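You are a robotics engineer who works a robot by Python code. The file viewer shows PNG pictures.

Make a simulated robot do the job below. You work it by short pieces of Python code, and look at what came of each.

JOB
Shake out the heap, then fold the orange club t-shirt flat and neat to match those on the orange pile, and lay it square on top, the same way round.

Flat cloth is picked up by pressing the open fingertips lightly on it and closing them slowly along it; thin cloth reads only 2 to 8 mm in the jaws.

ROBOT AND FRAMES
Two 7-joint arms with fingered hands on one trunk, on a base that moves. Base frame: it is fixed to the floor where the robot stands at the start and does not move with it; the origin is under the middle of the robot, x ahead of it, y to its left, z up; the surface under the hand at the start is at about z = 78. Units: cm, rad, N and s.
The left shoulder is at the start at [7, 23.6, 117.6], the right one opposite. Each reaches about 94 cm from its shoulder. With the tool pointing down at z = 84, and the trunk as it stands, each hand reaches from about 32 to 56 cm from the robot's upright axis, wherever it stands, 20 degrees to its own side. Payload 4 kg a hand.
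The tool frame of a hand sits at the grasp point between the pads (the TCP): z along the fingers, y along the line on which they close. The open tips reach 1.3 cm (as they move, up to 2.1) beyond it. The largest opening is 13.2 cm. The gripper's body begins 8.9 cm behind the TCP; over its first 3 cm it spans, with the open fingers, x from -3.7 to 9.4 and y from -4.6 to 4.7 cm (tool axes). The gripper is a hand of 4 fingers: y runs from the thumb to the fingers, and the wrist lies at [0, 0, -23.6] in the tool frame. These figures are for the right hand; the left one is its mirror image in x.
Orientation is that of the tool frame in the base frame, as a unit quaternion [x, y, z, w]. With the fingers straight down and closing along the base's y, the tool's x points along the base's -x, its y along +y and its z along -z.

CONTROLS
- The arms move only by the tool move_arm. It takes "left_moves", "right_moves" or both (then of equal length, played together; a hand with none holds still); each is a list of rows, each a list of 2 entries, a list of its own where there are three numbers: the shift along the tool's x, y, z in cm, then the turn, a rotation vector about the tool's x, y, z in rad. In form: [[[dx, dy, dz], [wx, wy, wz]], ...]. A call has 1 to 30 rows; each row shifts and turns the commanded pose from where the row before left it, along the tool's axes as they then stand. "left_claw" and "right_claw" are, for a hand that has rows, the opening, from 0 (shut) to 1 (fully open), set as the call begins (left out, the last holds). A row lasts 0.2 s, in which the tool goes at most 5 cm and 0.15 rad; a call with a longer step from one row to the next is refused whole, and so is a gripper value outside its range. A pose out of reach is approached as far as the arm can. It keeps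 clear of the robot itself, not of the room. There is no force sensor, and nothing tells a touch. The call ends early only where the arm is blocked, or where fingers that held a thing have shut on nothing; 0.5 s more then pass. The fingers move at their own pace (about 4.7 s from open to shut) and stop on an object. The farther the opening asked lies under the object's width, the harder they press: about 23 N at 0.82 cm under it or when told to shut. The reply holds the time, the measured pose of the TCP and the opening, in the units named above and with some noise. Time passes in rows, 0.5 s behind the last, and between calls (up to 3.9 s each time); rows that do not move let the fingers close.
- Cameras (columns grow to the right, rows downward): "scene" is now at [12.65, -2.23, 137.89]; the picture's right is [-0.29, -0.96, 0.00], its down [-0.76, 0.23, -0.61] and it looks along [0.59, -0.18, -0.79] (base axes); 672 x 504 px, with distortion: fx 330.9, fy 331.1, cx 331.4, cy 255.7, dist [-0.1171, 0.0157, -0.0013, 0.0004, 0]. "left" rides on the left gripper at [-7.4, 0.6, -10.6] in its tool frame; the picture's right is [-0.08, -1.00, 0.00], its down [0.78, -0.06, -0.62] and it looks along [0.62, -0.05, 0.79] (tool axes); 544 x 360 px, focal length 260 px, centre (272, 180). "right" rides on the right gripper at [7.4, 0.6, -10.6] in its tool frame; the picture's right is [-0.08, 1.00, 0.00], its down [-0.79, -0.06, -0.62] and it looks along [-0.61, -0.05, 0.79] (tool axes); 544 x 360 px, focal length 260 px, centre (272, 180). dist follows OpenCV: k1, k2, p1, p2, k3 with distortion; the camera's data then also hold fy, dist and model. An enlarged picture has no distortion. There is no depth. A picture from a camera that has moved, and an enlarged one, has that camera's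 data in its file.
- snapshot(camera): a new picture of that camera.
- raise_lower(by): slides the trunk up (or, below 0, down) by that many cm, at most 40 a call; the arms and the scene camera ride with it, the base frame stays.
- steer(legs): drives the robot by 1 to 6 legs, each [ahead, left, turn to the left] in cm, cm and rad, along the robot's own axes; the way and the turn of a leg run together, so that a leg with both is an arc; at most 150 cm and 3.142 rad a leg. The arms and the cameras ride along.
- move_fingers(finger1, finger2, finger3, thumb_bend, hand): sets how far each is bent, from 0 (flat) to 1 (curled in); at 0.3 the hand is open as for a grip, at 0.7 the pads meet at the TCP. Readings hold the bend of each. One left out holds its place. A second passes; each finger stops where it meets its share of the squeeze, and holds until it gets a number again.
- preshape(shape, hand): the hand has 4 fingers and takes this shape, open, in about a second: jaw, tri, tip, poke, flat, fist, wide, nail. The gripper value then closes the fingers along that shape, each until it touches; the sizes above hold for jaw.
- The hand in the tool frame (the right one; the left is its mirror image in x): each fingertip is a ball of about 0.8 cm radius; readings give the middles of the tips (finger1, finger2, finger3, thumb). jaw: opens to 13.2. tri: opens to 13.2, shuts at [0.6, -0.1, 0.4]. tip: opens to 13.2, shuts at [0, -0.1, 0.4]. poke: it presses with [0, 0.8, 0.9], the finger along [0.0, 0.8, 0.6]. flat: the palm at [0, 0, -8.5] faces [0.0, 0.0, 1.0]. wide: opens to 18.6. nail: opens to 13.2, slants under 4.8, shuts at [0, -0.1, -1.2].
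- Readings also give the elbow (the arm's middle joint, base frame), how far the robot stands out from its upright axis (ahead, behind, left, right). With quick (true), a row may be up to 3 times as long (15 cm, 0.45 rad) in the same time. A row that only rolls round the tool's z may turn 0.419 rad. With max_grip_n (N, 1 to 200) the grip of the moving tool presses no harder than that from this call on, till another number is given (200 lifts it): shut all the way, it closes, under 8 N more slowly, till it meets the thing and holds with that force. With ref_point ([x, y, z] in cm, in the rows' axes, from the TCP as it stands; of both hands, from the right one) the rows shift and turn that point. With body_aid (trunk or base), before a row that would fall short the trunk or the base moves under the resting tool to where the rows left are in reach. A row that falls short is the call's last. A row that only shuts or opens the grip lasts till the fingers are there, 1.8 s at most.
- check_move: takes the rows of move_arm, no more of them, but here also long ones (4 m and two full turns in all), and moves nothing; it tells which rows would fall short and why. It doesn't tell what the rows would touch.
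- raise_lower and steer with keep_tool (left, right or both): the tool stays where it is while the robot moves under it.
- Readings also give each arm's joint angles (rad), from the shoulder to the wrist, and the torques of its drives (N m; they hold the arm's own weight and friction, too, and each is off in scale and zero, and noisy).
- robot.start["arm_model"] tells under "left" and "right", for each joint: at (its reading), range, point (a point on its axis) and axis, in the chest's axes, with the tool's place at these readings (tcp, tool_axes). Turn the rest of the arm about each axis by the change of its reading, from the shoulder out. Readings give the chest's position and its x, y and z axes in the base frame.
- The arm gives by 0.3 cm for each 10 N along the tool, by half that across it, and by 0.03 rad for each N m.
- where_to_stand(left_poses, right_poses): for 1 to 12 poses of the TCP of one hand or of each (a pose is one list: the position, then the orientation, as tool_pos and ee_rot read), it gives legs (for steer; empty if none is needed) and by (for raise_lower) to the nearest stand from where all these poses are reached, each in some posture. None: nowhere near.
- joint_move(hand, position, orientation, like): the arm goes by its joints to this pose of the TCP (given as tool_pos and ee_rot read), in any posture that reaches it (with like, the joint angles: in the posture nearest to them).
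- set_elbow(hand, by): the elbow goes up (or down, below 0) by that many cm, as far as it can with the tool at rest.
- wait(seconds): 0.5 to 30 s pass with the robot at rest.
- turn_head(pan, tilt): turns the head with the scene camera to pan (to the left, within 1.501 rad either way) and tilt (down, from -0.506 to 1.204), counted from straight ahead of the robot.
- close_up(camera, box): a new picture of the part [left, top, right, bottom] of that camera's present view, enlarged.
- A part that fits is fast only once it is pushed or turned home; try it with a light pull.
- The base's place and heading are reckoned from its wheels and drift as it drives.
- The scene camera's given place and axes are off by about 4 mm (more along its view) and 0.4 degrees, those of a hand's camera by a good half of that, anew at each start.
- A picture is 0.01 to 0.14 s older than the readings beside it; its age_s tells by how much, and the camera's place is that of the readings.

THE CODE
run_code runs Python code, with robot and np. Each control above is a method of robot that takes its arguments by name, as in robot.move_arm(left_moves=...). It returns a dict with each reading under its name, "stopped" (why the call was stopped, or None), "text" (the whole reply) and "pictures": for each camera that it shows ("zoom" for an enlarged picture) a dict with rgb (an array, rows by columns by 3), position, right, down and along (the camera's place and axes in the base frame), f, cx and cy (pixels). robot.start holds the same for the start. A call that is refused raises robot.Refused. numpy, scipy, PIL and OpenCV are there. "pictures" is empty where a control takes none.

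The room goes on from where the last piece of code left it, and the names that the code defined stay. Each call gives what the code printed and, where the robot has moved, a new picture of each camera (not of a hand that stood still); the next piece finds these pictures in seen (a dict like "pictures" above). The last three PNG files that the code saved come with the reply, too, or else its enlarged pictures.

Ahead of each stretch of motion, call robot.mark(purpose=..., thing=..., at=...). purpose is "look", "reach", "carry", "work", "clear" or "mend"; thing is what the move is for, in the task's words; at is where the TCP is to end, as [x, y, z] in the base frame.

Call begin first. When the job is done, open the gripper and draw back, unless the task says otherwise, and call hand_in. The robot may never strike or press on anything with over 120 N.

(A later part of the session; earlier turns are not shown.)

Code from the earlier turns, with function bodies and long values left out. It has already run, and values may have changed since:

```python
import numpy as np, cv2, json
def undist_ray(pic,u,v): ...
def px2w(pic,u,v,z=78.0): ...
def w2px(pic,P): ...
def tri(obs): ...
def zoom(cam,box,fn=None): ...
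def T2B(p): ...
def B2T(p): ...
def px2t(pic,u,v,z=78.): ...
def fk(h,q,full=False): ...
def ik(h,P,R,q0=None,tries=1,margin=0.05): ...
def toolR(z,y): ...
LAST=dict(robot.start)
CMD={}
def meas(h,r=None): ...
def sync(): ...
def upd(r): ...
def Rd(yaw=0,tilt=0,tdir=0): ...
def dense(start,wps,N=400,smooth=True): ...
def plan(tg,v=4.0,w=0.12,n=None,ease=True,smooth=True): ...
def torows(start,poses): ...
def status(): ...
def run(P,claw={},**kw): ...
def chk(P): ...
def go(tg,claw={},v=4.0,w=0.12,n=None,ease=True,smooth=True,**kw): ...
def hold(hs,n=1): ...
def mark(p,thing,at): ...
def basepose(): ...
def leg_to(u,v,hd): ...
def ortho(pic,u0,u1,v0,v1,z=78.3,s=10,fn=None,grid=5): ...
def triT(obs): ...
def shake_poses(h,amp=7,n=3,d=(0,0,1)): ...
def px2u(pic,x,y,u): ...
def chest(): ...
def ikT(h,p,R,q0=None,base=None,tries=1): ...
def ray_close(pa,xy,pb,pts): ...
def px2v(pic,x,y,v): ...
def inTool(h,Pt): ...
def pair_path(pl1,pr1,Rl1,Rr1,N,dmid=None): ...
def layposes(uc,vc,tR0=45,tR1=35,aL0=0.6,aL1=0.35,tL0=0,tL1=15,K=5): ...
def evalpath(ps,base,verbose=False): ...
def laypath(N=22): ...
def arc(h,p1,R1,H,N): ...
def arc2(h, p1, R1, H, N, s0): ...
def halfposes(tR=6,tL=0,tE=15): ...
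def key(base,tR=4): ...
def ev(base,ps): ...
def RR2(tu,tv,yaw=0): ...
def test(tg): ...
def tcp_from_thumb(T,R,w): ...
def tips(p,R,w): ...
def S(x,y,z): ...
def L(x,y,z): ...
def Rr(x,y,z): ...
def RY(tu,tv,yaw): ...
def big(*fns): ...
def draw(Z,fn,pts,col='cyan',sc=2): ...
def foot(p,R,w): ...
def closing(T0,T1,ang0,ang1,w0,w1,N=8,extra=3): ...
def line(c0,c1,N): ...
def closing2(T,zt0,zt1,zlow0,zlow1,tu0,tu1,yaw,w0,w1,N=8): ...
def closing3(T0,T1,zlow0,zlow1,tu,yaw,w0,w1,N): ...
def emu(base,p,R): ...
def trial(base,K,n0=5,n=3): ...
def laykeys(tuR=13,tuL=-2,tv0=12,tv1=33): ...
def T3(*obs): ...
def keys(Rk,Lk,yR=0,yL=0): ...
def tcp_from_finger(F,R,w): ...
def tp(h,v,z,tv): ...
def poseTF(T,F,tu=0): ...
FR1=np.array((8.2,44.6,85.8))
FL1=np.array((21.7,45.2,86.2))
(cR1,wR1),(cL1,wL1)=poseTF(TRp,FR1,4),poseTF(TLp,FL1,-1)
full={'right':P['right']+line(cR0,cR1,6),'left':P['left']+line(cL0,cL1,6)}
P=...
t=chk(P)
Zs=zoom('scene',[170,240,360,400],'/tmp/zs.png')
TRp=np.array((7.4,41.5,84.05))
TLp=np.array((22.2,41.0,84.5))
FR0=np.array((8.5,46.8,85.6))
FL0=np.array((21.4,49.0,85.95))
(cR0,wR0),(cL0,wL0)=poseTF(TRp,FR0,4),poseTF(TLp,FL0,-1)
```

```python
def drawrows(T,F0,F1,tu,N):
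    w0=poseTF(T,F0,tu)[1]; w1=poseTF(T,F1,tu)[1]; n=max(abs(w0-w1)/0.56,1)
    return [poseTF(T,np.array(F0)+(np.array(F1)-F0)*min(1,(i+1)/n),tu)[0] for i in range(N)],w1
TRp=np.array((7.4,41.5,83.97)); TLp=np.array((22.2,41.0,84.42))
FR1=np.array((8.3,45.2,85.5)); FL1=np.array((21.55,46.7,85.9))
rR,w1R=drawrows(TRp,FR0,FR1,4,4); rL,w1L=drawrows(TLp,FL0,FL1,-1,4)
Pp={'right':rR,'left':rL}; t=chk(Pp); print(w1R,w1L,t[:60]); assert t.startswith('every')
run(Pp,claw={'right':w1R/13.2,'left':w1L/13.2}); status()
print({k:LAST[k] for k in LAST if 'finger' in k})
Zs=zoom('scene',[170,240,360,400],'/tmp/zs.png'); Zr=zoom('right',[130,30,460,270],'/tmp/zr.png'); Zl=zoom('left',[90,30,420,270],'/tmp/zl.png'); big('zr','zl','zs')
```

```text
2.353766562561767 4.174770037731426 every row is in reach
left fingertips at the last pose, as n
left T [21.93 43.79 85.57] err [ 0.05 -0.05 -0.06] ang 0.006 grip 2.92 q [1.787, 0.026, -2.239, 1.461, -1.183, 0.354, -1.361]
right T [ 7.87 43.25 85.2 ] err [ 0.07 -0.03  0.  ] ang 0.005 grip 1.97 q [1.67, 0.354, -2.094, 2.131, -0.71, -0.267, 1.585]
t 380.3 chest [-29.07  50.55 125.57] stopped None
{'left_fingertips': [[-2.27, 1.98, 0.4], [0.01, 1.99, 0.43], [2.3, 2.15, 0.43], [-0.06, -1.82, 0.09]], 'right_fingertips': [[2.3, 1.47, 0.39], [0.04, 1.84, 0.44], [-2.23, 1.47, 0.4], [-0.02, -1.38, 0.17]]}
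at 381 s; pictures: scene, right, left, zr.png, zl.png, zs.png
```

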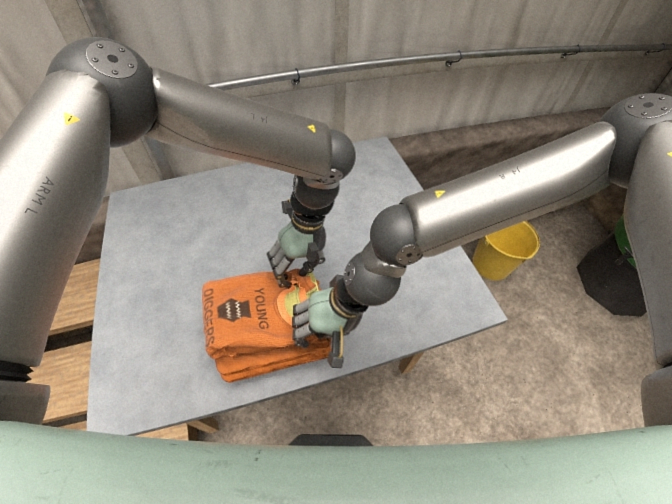

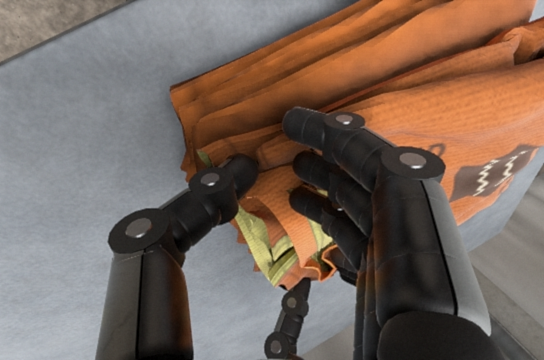

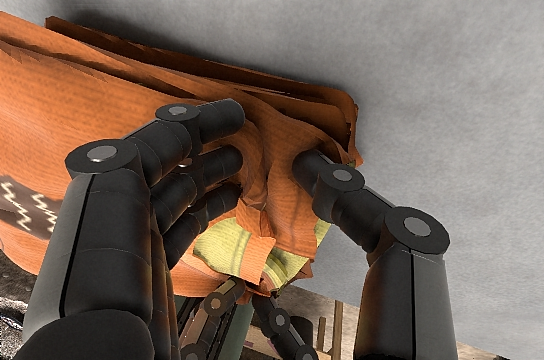

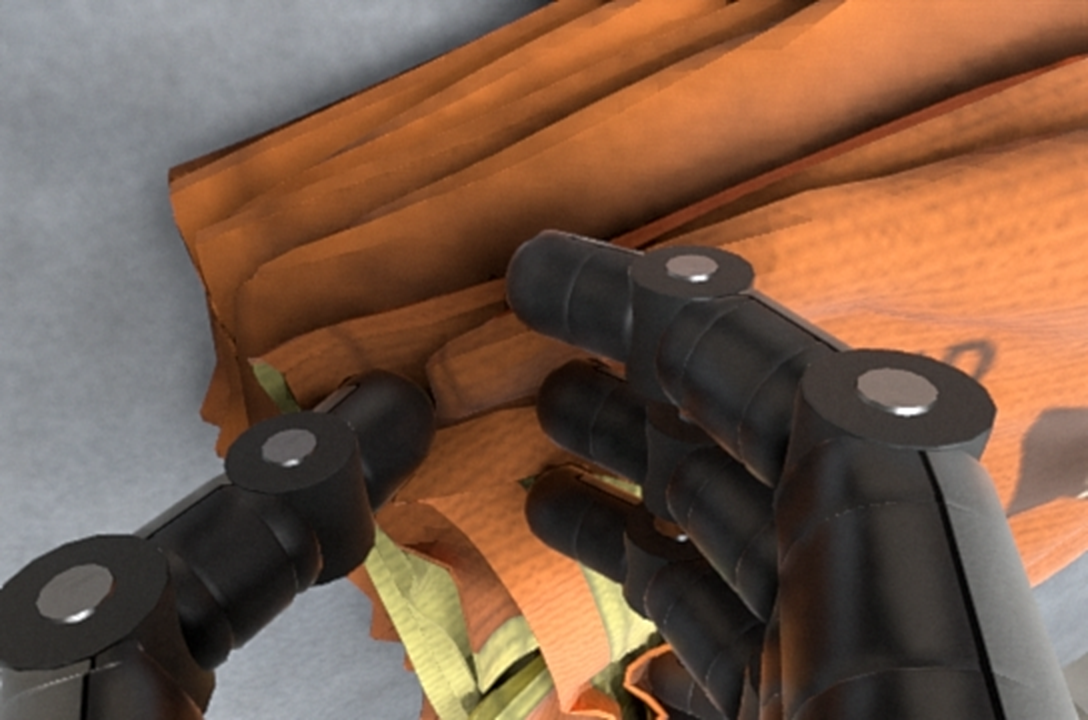

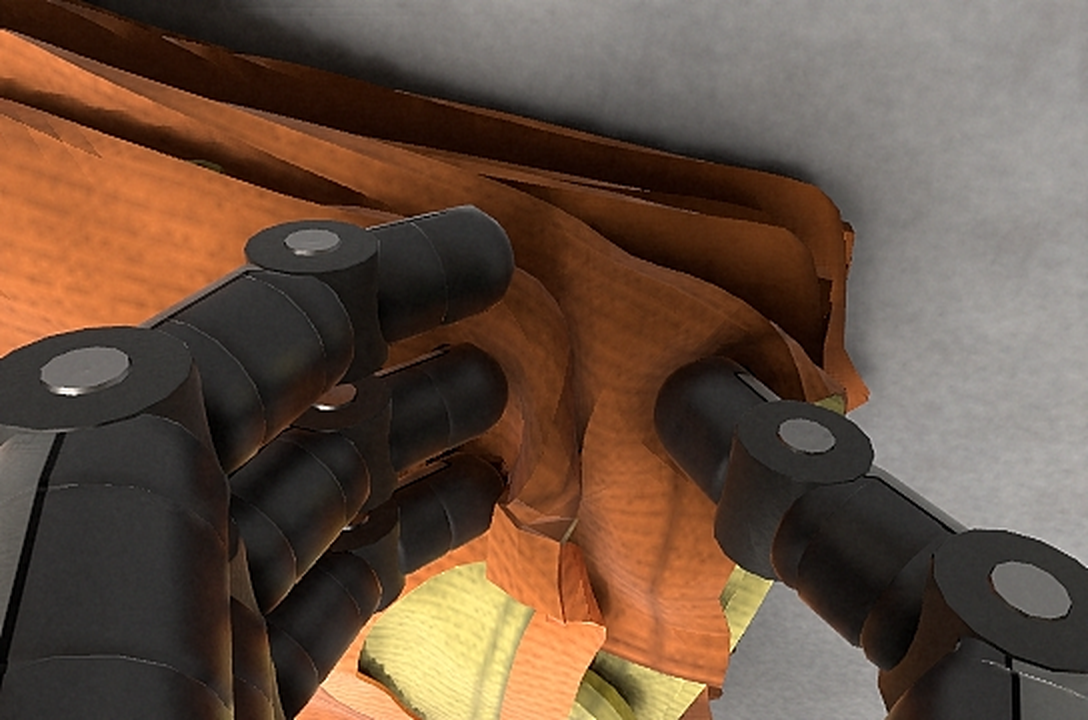

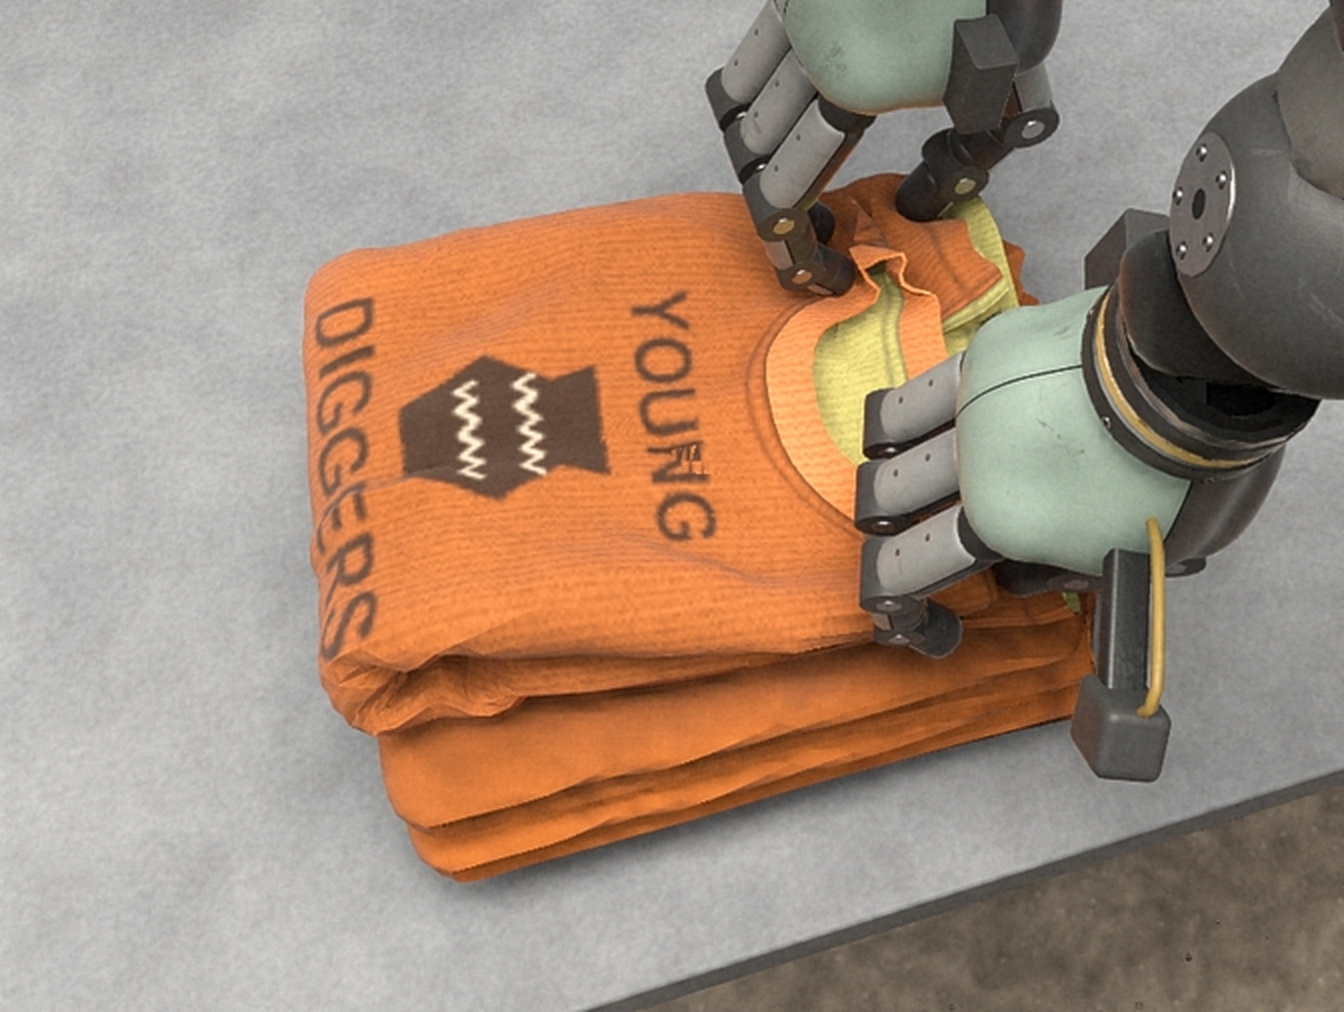

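```python
Z1=zoom('scene',[270,255,320,295],'/tmp/z1.png'); Z2=zoom('left',[200,140,340,290],'/tmp/z2.png'); Z3=zoom('right',[240,225,370,325],'/tmp/z3.png'); big('z2','z3')
for h in ('left','right'):
    p,R=meas(h); print(h,[np.round(p+R@np.array(x),1) for x in LAST[h+'_fingertips']])
```

```text
left [array([24. , 46.1, 85.6]), array([21.7, 45.8, 85.7]), array([19.4, 45.7, 85.7]), array([22.2, 42.1, 85. ])]
right [array([ 6. , 45.3, 85.2]), array([ 8.3, 45.1, 85.5]), array([10.4, 44.1, 85.5]), array([ 7.6, 42.1, 84.5])]
at 381 s; pictures: z1.png, z2.png, z3.png
```

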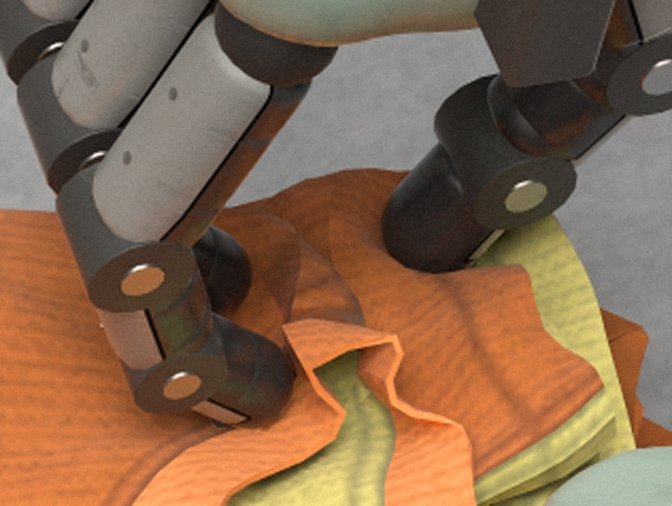

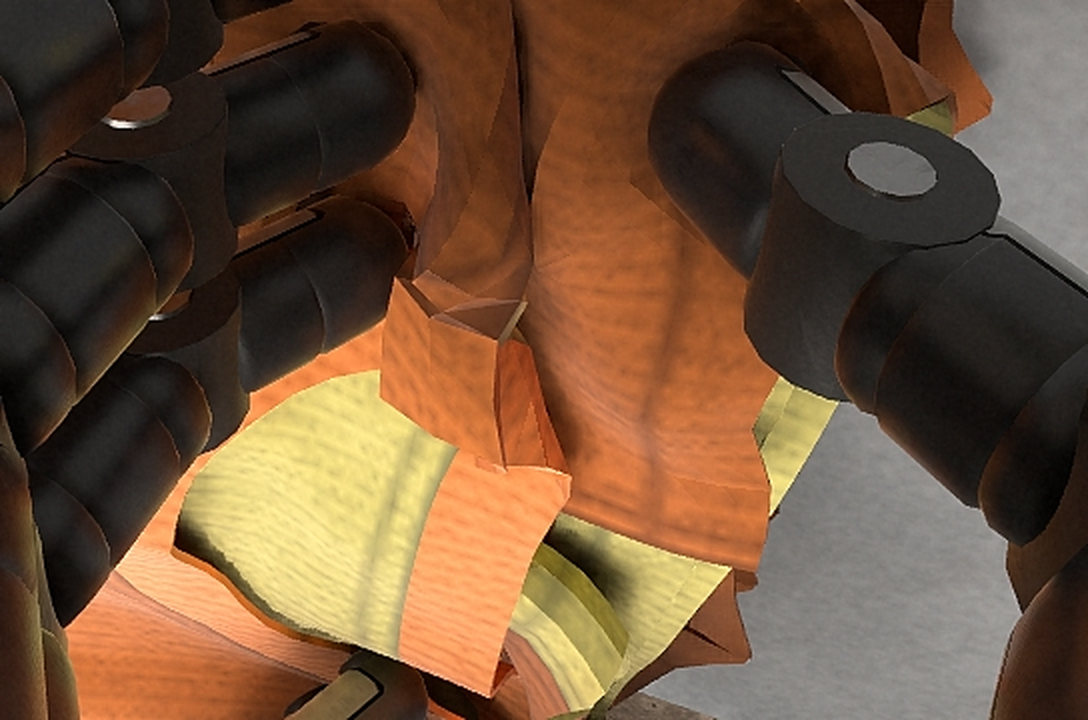

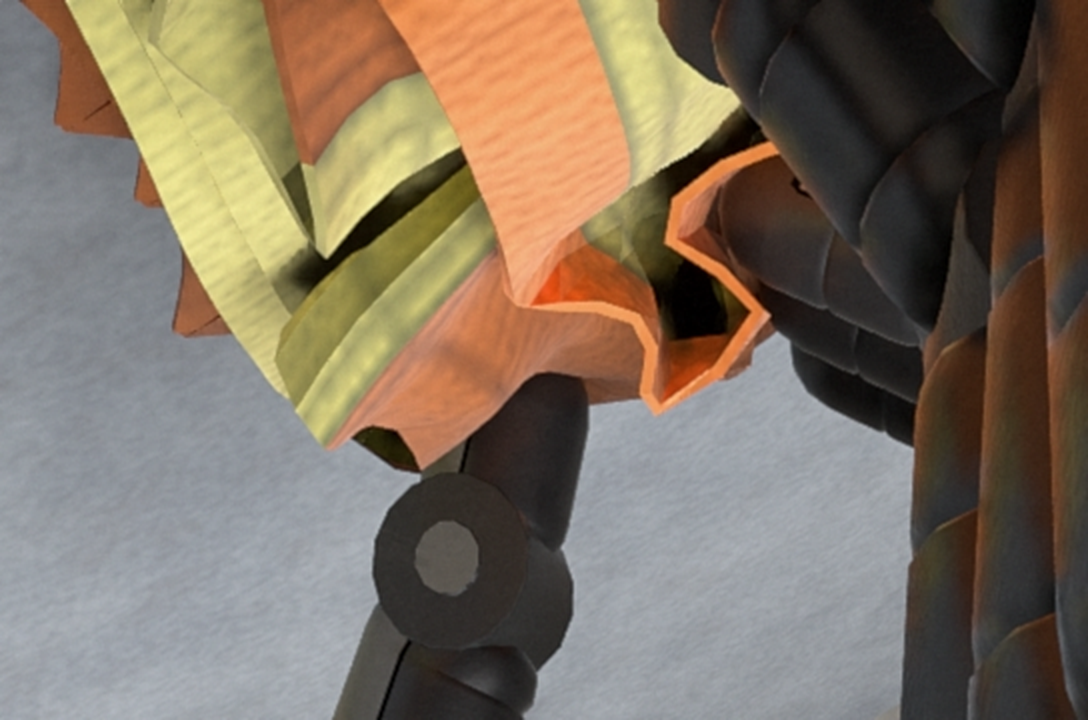

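```python
# right: finger still, thumb comes in under the edge
pr,Rr_=CMD['right']
Fr=np.array((8.3,45.0,85.4))
c1,w_=poseTF((7.95,43.2,84.75),Fr,6); print(w_,c1[0])
rR=line(CMD['right'],c1,3); rR+=[rR[-1]]*4
# left: up and over
cL,wl=poseTF((19.6,42.2,88.6),(19.4,47.3,89.3),-6); print(wl,cL[0])
pl,Rl=CMD['left']
up=(pl+[0,0,3.2],Rl)
rL=line(CMD['left'],up,3)+line(up,cL,4)
Pp={'right':rR,'left':rL}; t=chk(Pp); print(t[:200].split('\n')[0]); assert t.startswith('every')
mark('reach','shoulders of the folded t-shirt',(19.4,44.8,87.5))
run(Pp,claw={'right':0,'left':wl/13.2},max_grip_n=10); status()
print({k:LAST[k] for k in LAST if 'finger' in k})
Zs=zoom('scene',[170,240,360,400],'/tmp/zs.png'); Zr=zoom('right',[160,80,400,330],'/tmp/zr.png'); Zl=zoom('left',[130,60,420,300],'/tmp/zl.png'); big('zr','zl','zs')
```

```text
0.1955076458343712 [ 8.06 44.05 85.54]
3.4016987489564983 [19.55 44.78 89.42]
every row is in reach
left T [19.61 44.79 89.43] err [0.06 0.   0.01] ang 0.004 grip 3.37 q [1.873, 0.19, -2.175, 1.667, -1.124, 0.368, -1.384]
right T [ 8.11 43.99 85.52] err [ 0.05 -0.05 -0.02] ang 0.003 grip 0.24 q [1.689, 0.288, -2.084, 2.119, -0.763, -0.278, 1.618]
t 382.7 chest [-29.08  50.63 125.72] stopped None
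{'left_fingertips': [[-2.29, 2.44, 0.51], [0.0, 2.53, 0.47], [2.28, 2.5, 0.53], [0.0, -2.57, 0.26]], 'right_fingertips': [[2.27, 0.3, 0.32], [0.01, 1.11, 0.5], [-2.36, 0.53, 0.37], [-0.01, -0.61, 0.18]]}
at 383 s; pictures: scene, right, left, zr.png, zl.png, zs.png
```

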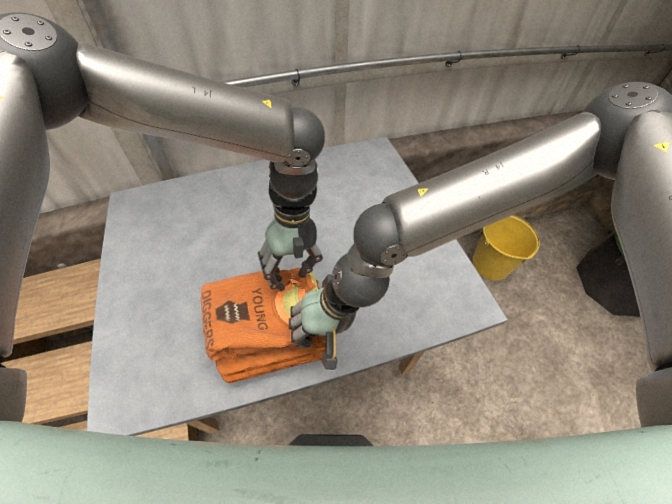

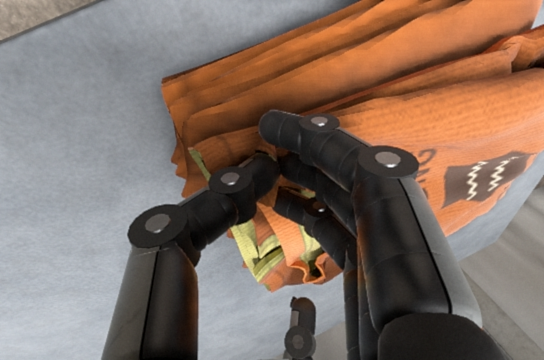

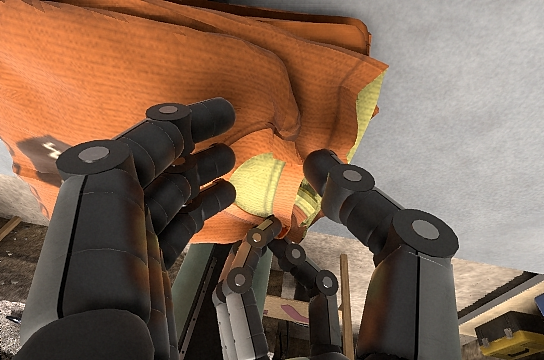

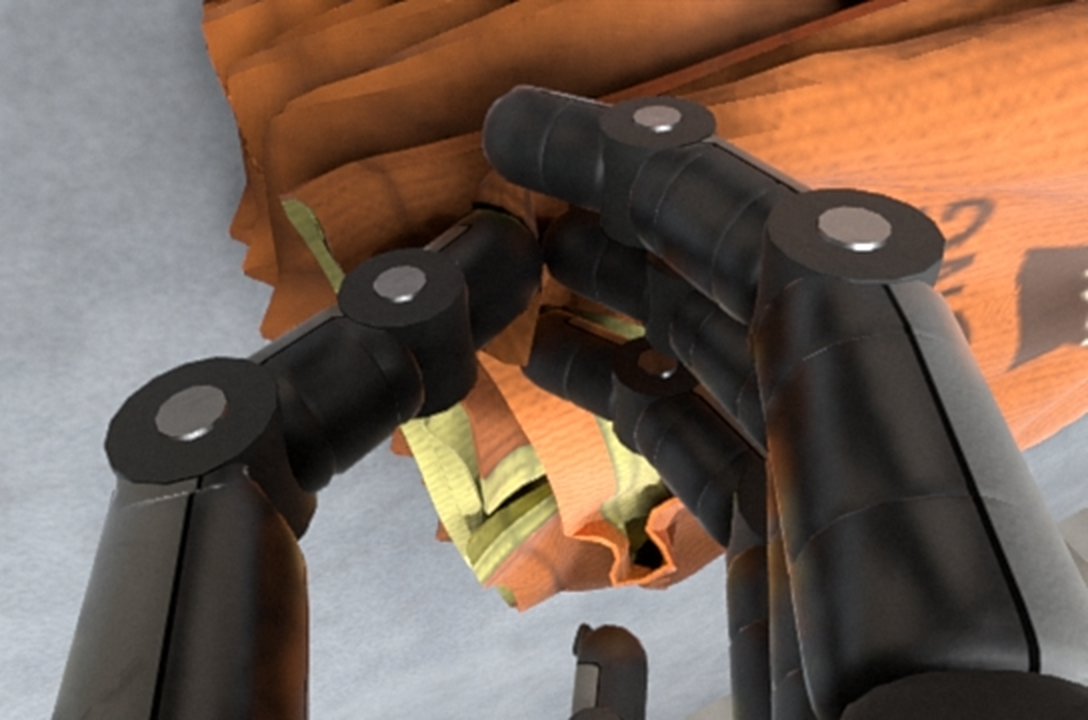

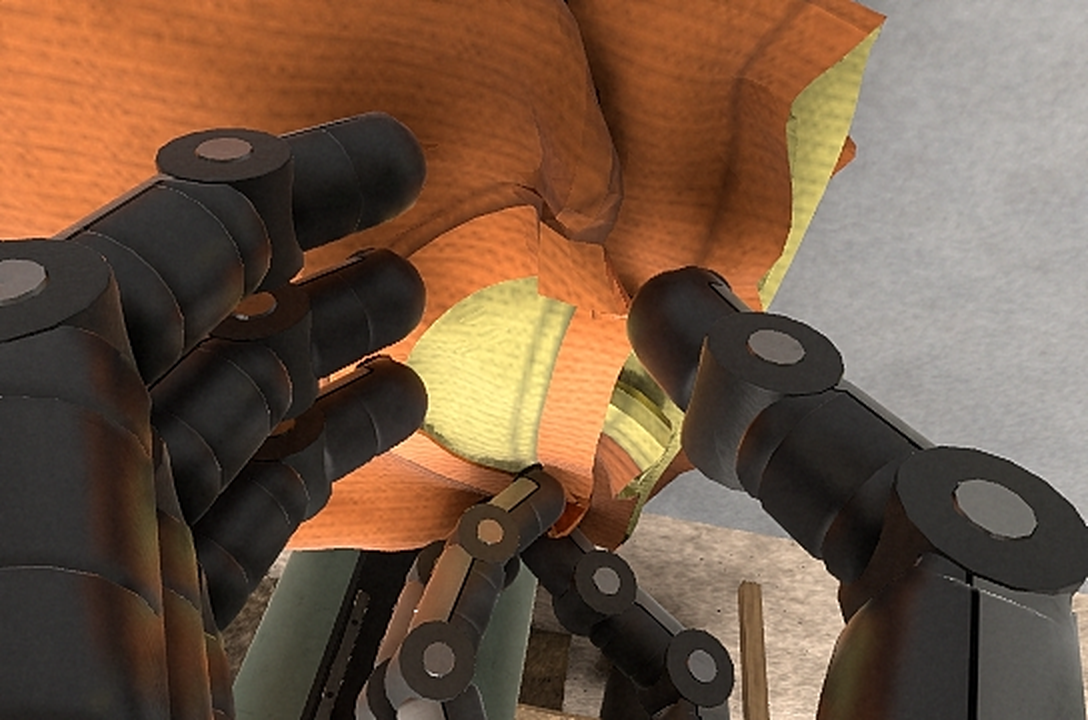

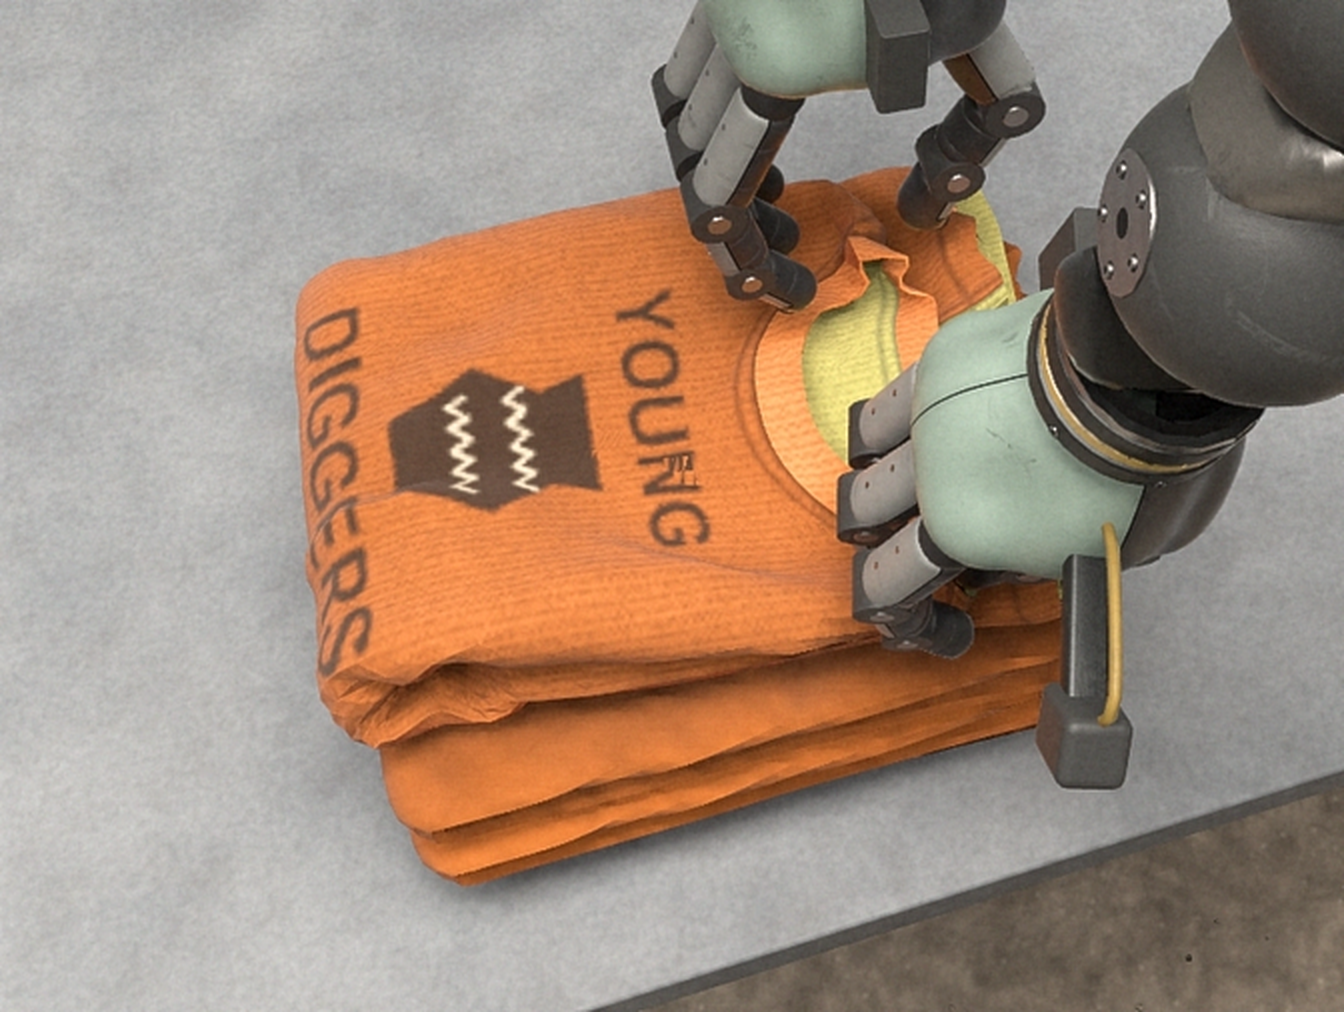

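```python
print('tip a',T3((Zs,850,238),(Zr,676,575),(Zl,538,222)))
print('tip b',T3((Zs,906,257),(Zr,614,585),(Zl,605,247)))
print('inner a',T3((Zs,865,262),(Zl,538,295)),'inner b',T3((Zs,905,262),(Zl,595,313)))
print('far shoulder',T3((Zs,825,181),(Zl,565,3)),L(620,185,86),L(620,185,86.5))
print('hem corner',T3((Zl,885,17),(Zr,518,608)))
o=ortho(Zs,0,32,34,70,z=86.5,s=30,fn='/tmp/o1.png')
```

```text
tip a (array([19.7, 44.8, 87.1]), array([0.25, 0.36, 0.23]))
tip b (array([19. , 43.3, 86.6]), array([0.45, 0.57, 0.51]))
inner a (array([18.3, 44.8, 87.2]), array([0.08, 0.08])) inner b (array([18. , 43.5, 87.1]), array([0.15, 0.15]))
far shoulder (array([23.2, 45.2, 85.3]), array([0., 0.])) [20.3 43.7 86. ] [20.6 43.7 86.5]
hem corner (array([23.6, 39.8, 84.6]), array([0.01, 0.01]))
at 383 s; pictures: o1.png
```

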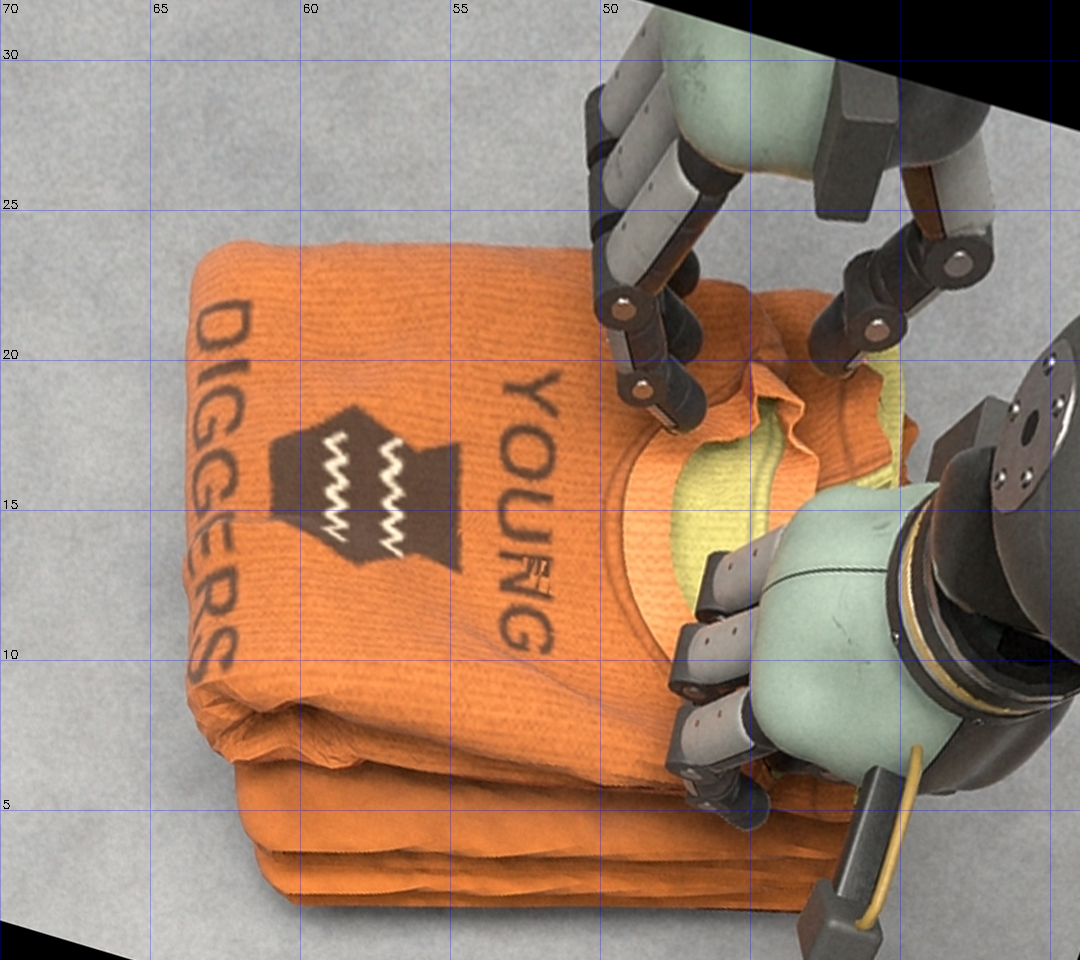

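```python
cL,wl=poseTF((19.7,41.65,85.8),(19.5,46.7,86.5),-6); print(wl,cL[0])
cL2,_=poseTF((19.65,43.2,85.9),(19.55,45.0,86.3),-6); print(cL2[0])
P=plan({'left':[cL]},v=1.3,w=0.06); Q={'left':line(cL,cL2,4)+[cL2]*4}
t=chk({'left':P['left']+Q['left']}); print(t[:200].split('\n')[0]); assert t.startswith('every')
run(P); run(Q,claw={'left':0},max_grip_n=10); status()
print({k:LAST[k] for k in LAST if 'finger' in k})
Zs=zoom('scene',[170,240,360,400],'/tmp/zs.png'); Zr=zoom('right',[200,180,400,330],'/tmp/zr.png'); Zl=zoom('left',[160,60,400,260],'/tmp/zl.png'); big('zr','zl','zs')
```

```text
3.3522054055084896 [19.65 44.21 86.62]
[19.65 44.1  86.57]
every row is in reach
left T [19.7  44.03 86.53] err [ 0.05 -0.07 -0.04] ang 0.006 grip 0.0 q [1.805, 0.079, -2.213, 1.532, -1.161, 0.398, -1.388]
right T [ 8.09 43.97 85.49] err [ 0.03 -0.08 -0.05] ang 0.003 grip 0.0 q [1.688, 0.288, -2.084, 2.119, -0.763, -0.278, 1.618]
t 386.3 chest [-29.08  50.58 125.72] stopped None
{'left_fingertips': [[-2.27, 0.21, 0.5], [-0.04, 0.75, 0.78], [2.35, 0.07, 0.54], [0.01, -1.05, 0.55]], 'right_fingertips': [[2.35, 0.05, 0.24], [-0.04, 1.28, 0.5], [-2.31, 0.24, 0.29], [-0.01, -0.49, 0.22]]}
at 388 s; pictures: scene, left, zr.png, zl.png, zs.png
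```

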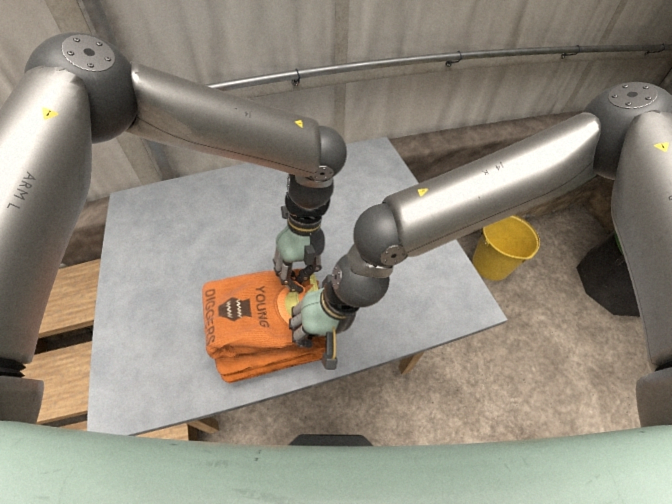

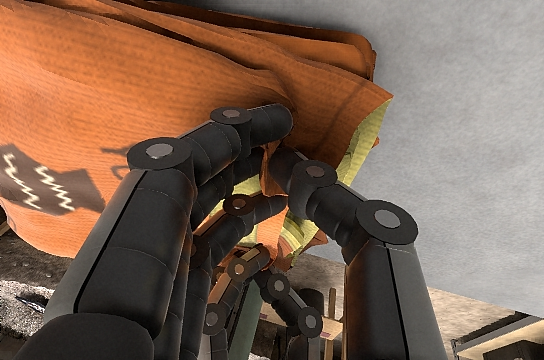

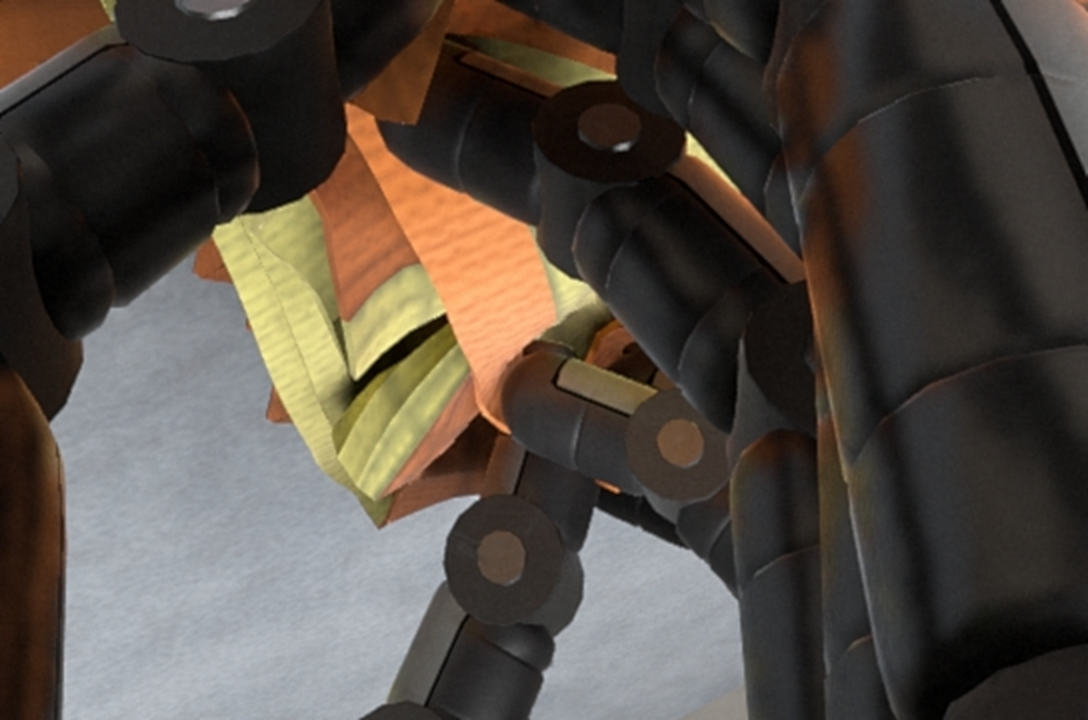

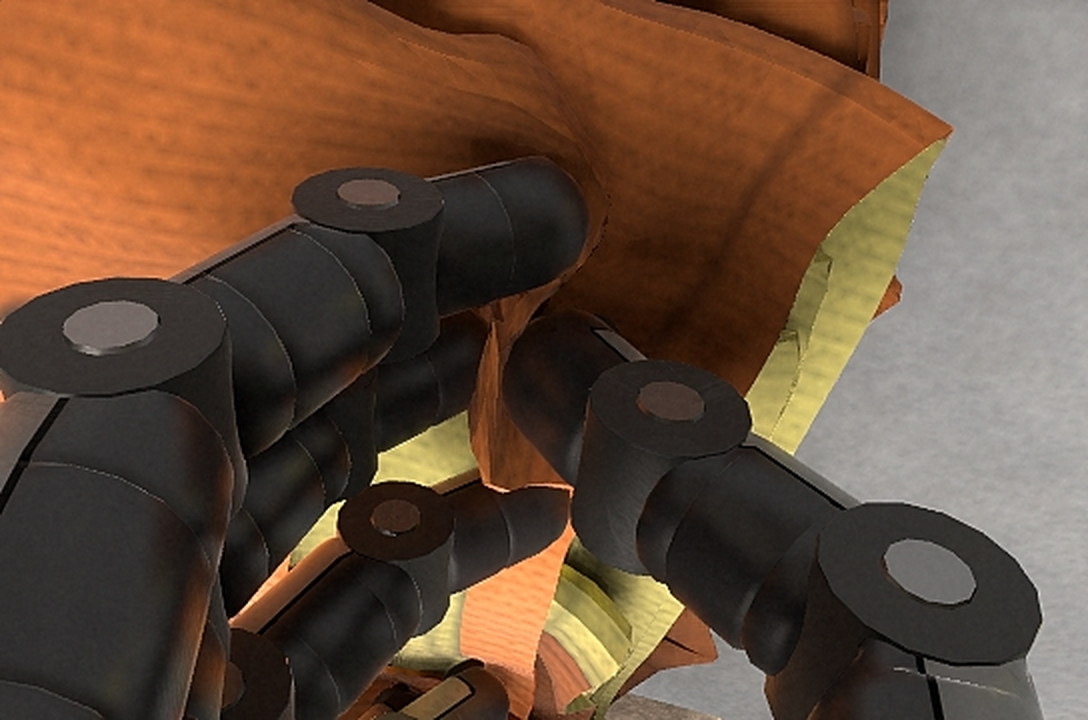

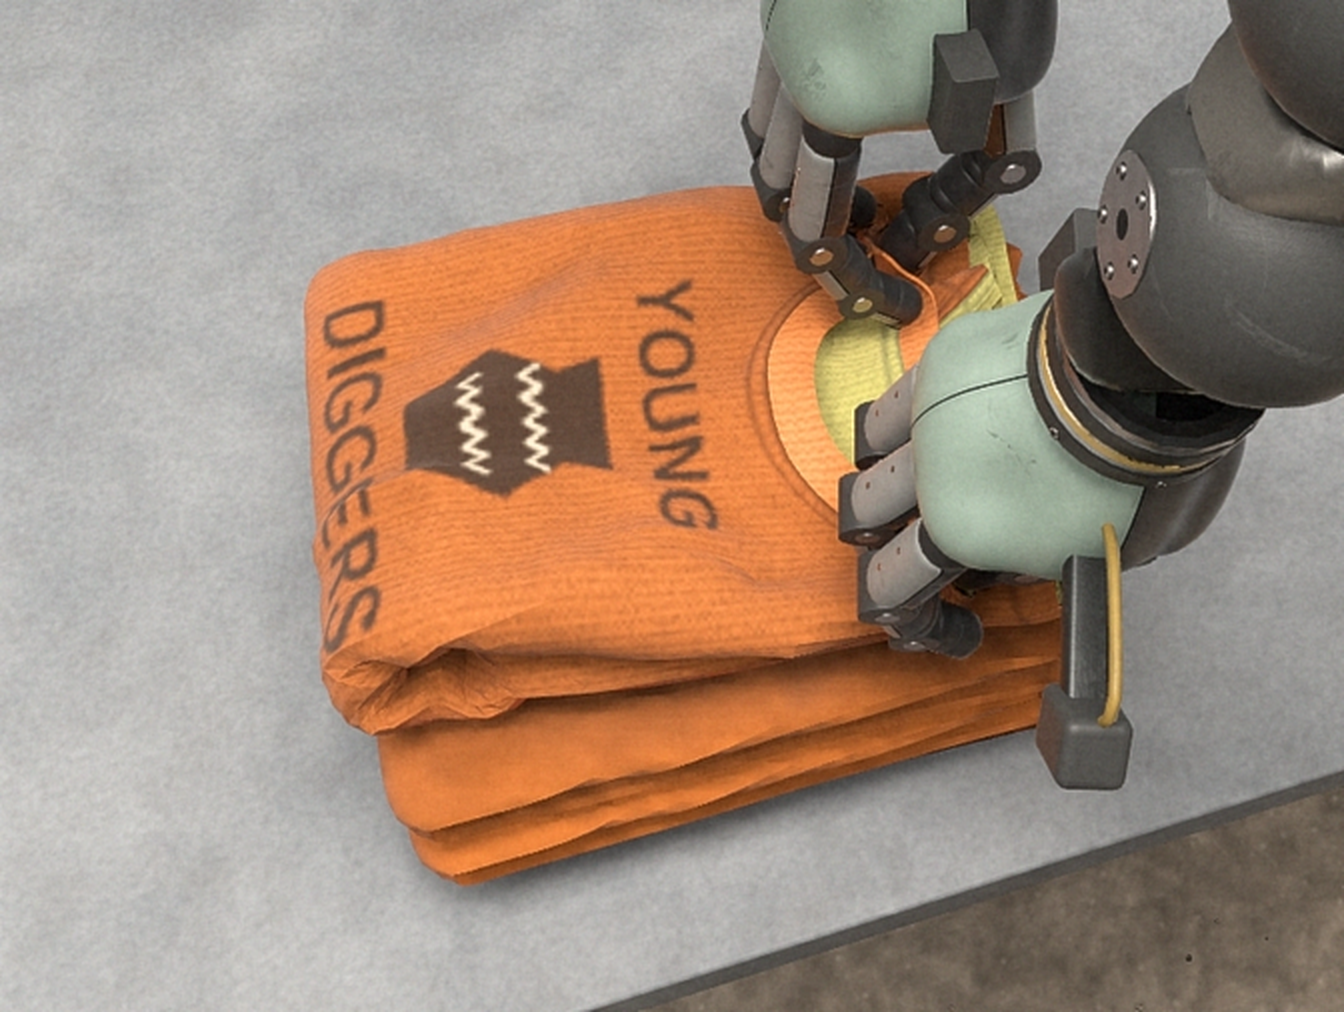

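```python
pl,Rl=CMD['left']; pr,Rr_=CMD['right']
P=plan({'left':[(pl+[0.1,-0.3,2.0],Rl),(pl+[0.2,-1.7,2.7],Rl)],'right':[(pr+[0,0,2.4],Rr_),(pr+[-0.1,-1.0,3.2],Rr_)]},v=1.0)
t=chk(P); print(len(P['left']),t[:200].split('\n')[0]); assert t.startswith('every')
mark('work','shoulders of the folded t-shirt',(14,40,87))
run(P); status()
print({k:LAST[k] for k in LAST if 'finger' in k})
Zs=zoom('scene',[170,240,360,400],'/tmp/zs.png'); Zr=zoom('right',[130,30,500,330],'/tmp/zr.png'); Zl=zoom('left',[60,20,440,300],'/tmp/zl.png'); big('zr','zl','zs')
```

```text
6 every row is in reach
left T [19.82 42.35 89.24] err [-0.02 -0.05 -0.03] ang 0.006 grip 0.0 q [1.847, 0.049, -2.183, 1.506, -1.197, 0.456, -1.395]
right T [ 7.95 42.99 88.7 ] err [-0.02 -0.05 -0.04] ang 0.002 grip 0.0 q [1.765, 0.332, -2.053, 2.182, -0.794, -0.223, 1.658]
t 389.9 chest [-29.06  50.58 125.67] stopped None
{'left_fingertips': [[-2.28, -0.18, 0.3], [-0.05, 0.92, 0.66], [2.24, -0.43, 0.33], [0.05, -0.78, 0.45]], 'right_fingertips': [[2.25, -0.06, 0.33], [-0.04, 1.28, 0.5], [-2.31, 0.24, 0.29], [-0.01, -0.49, 0.22]]}
at 391 s; pictures: scene, right, left, zr.png, zl.png, zs.png
```

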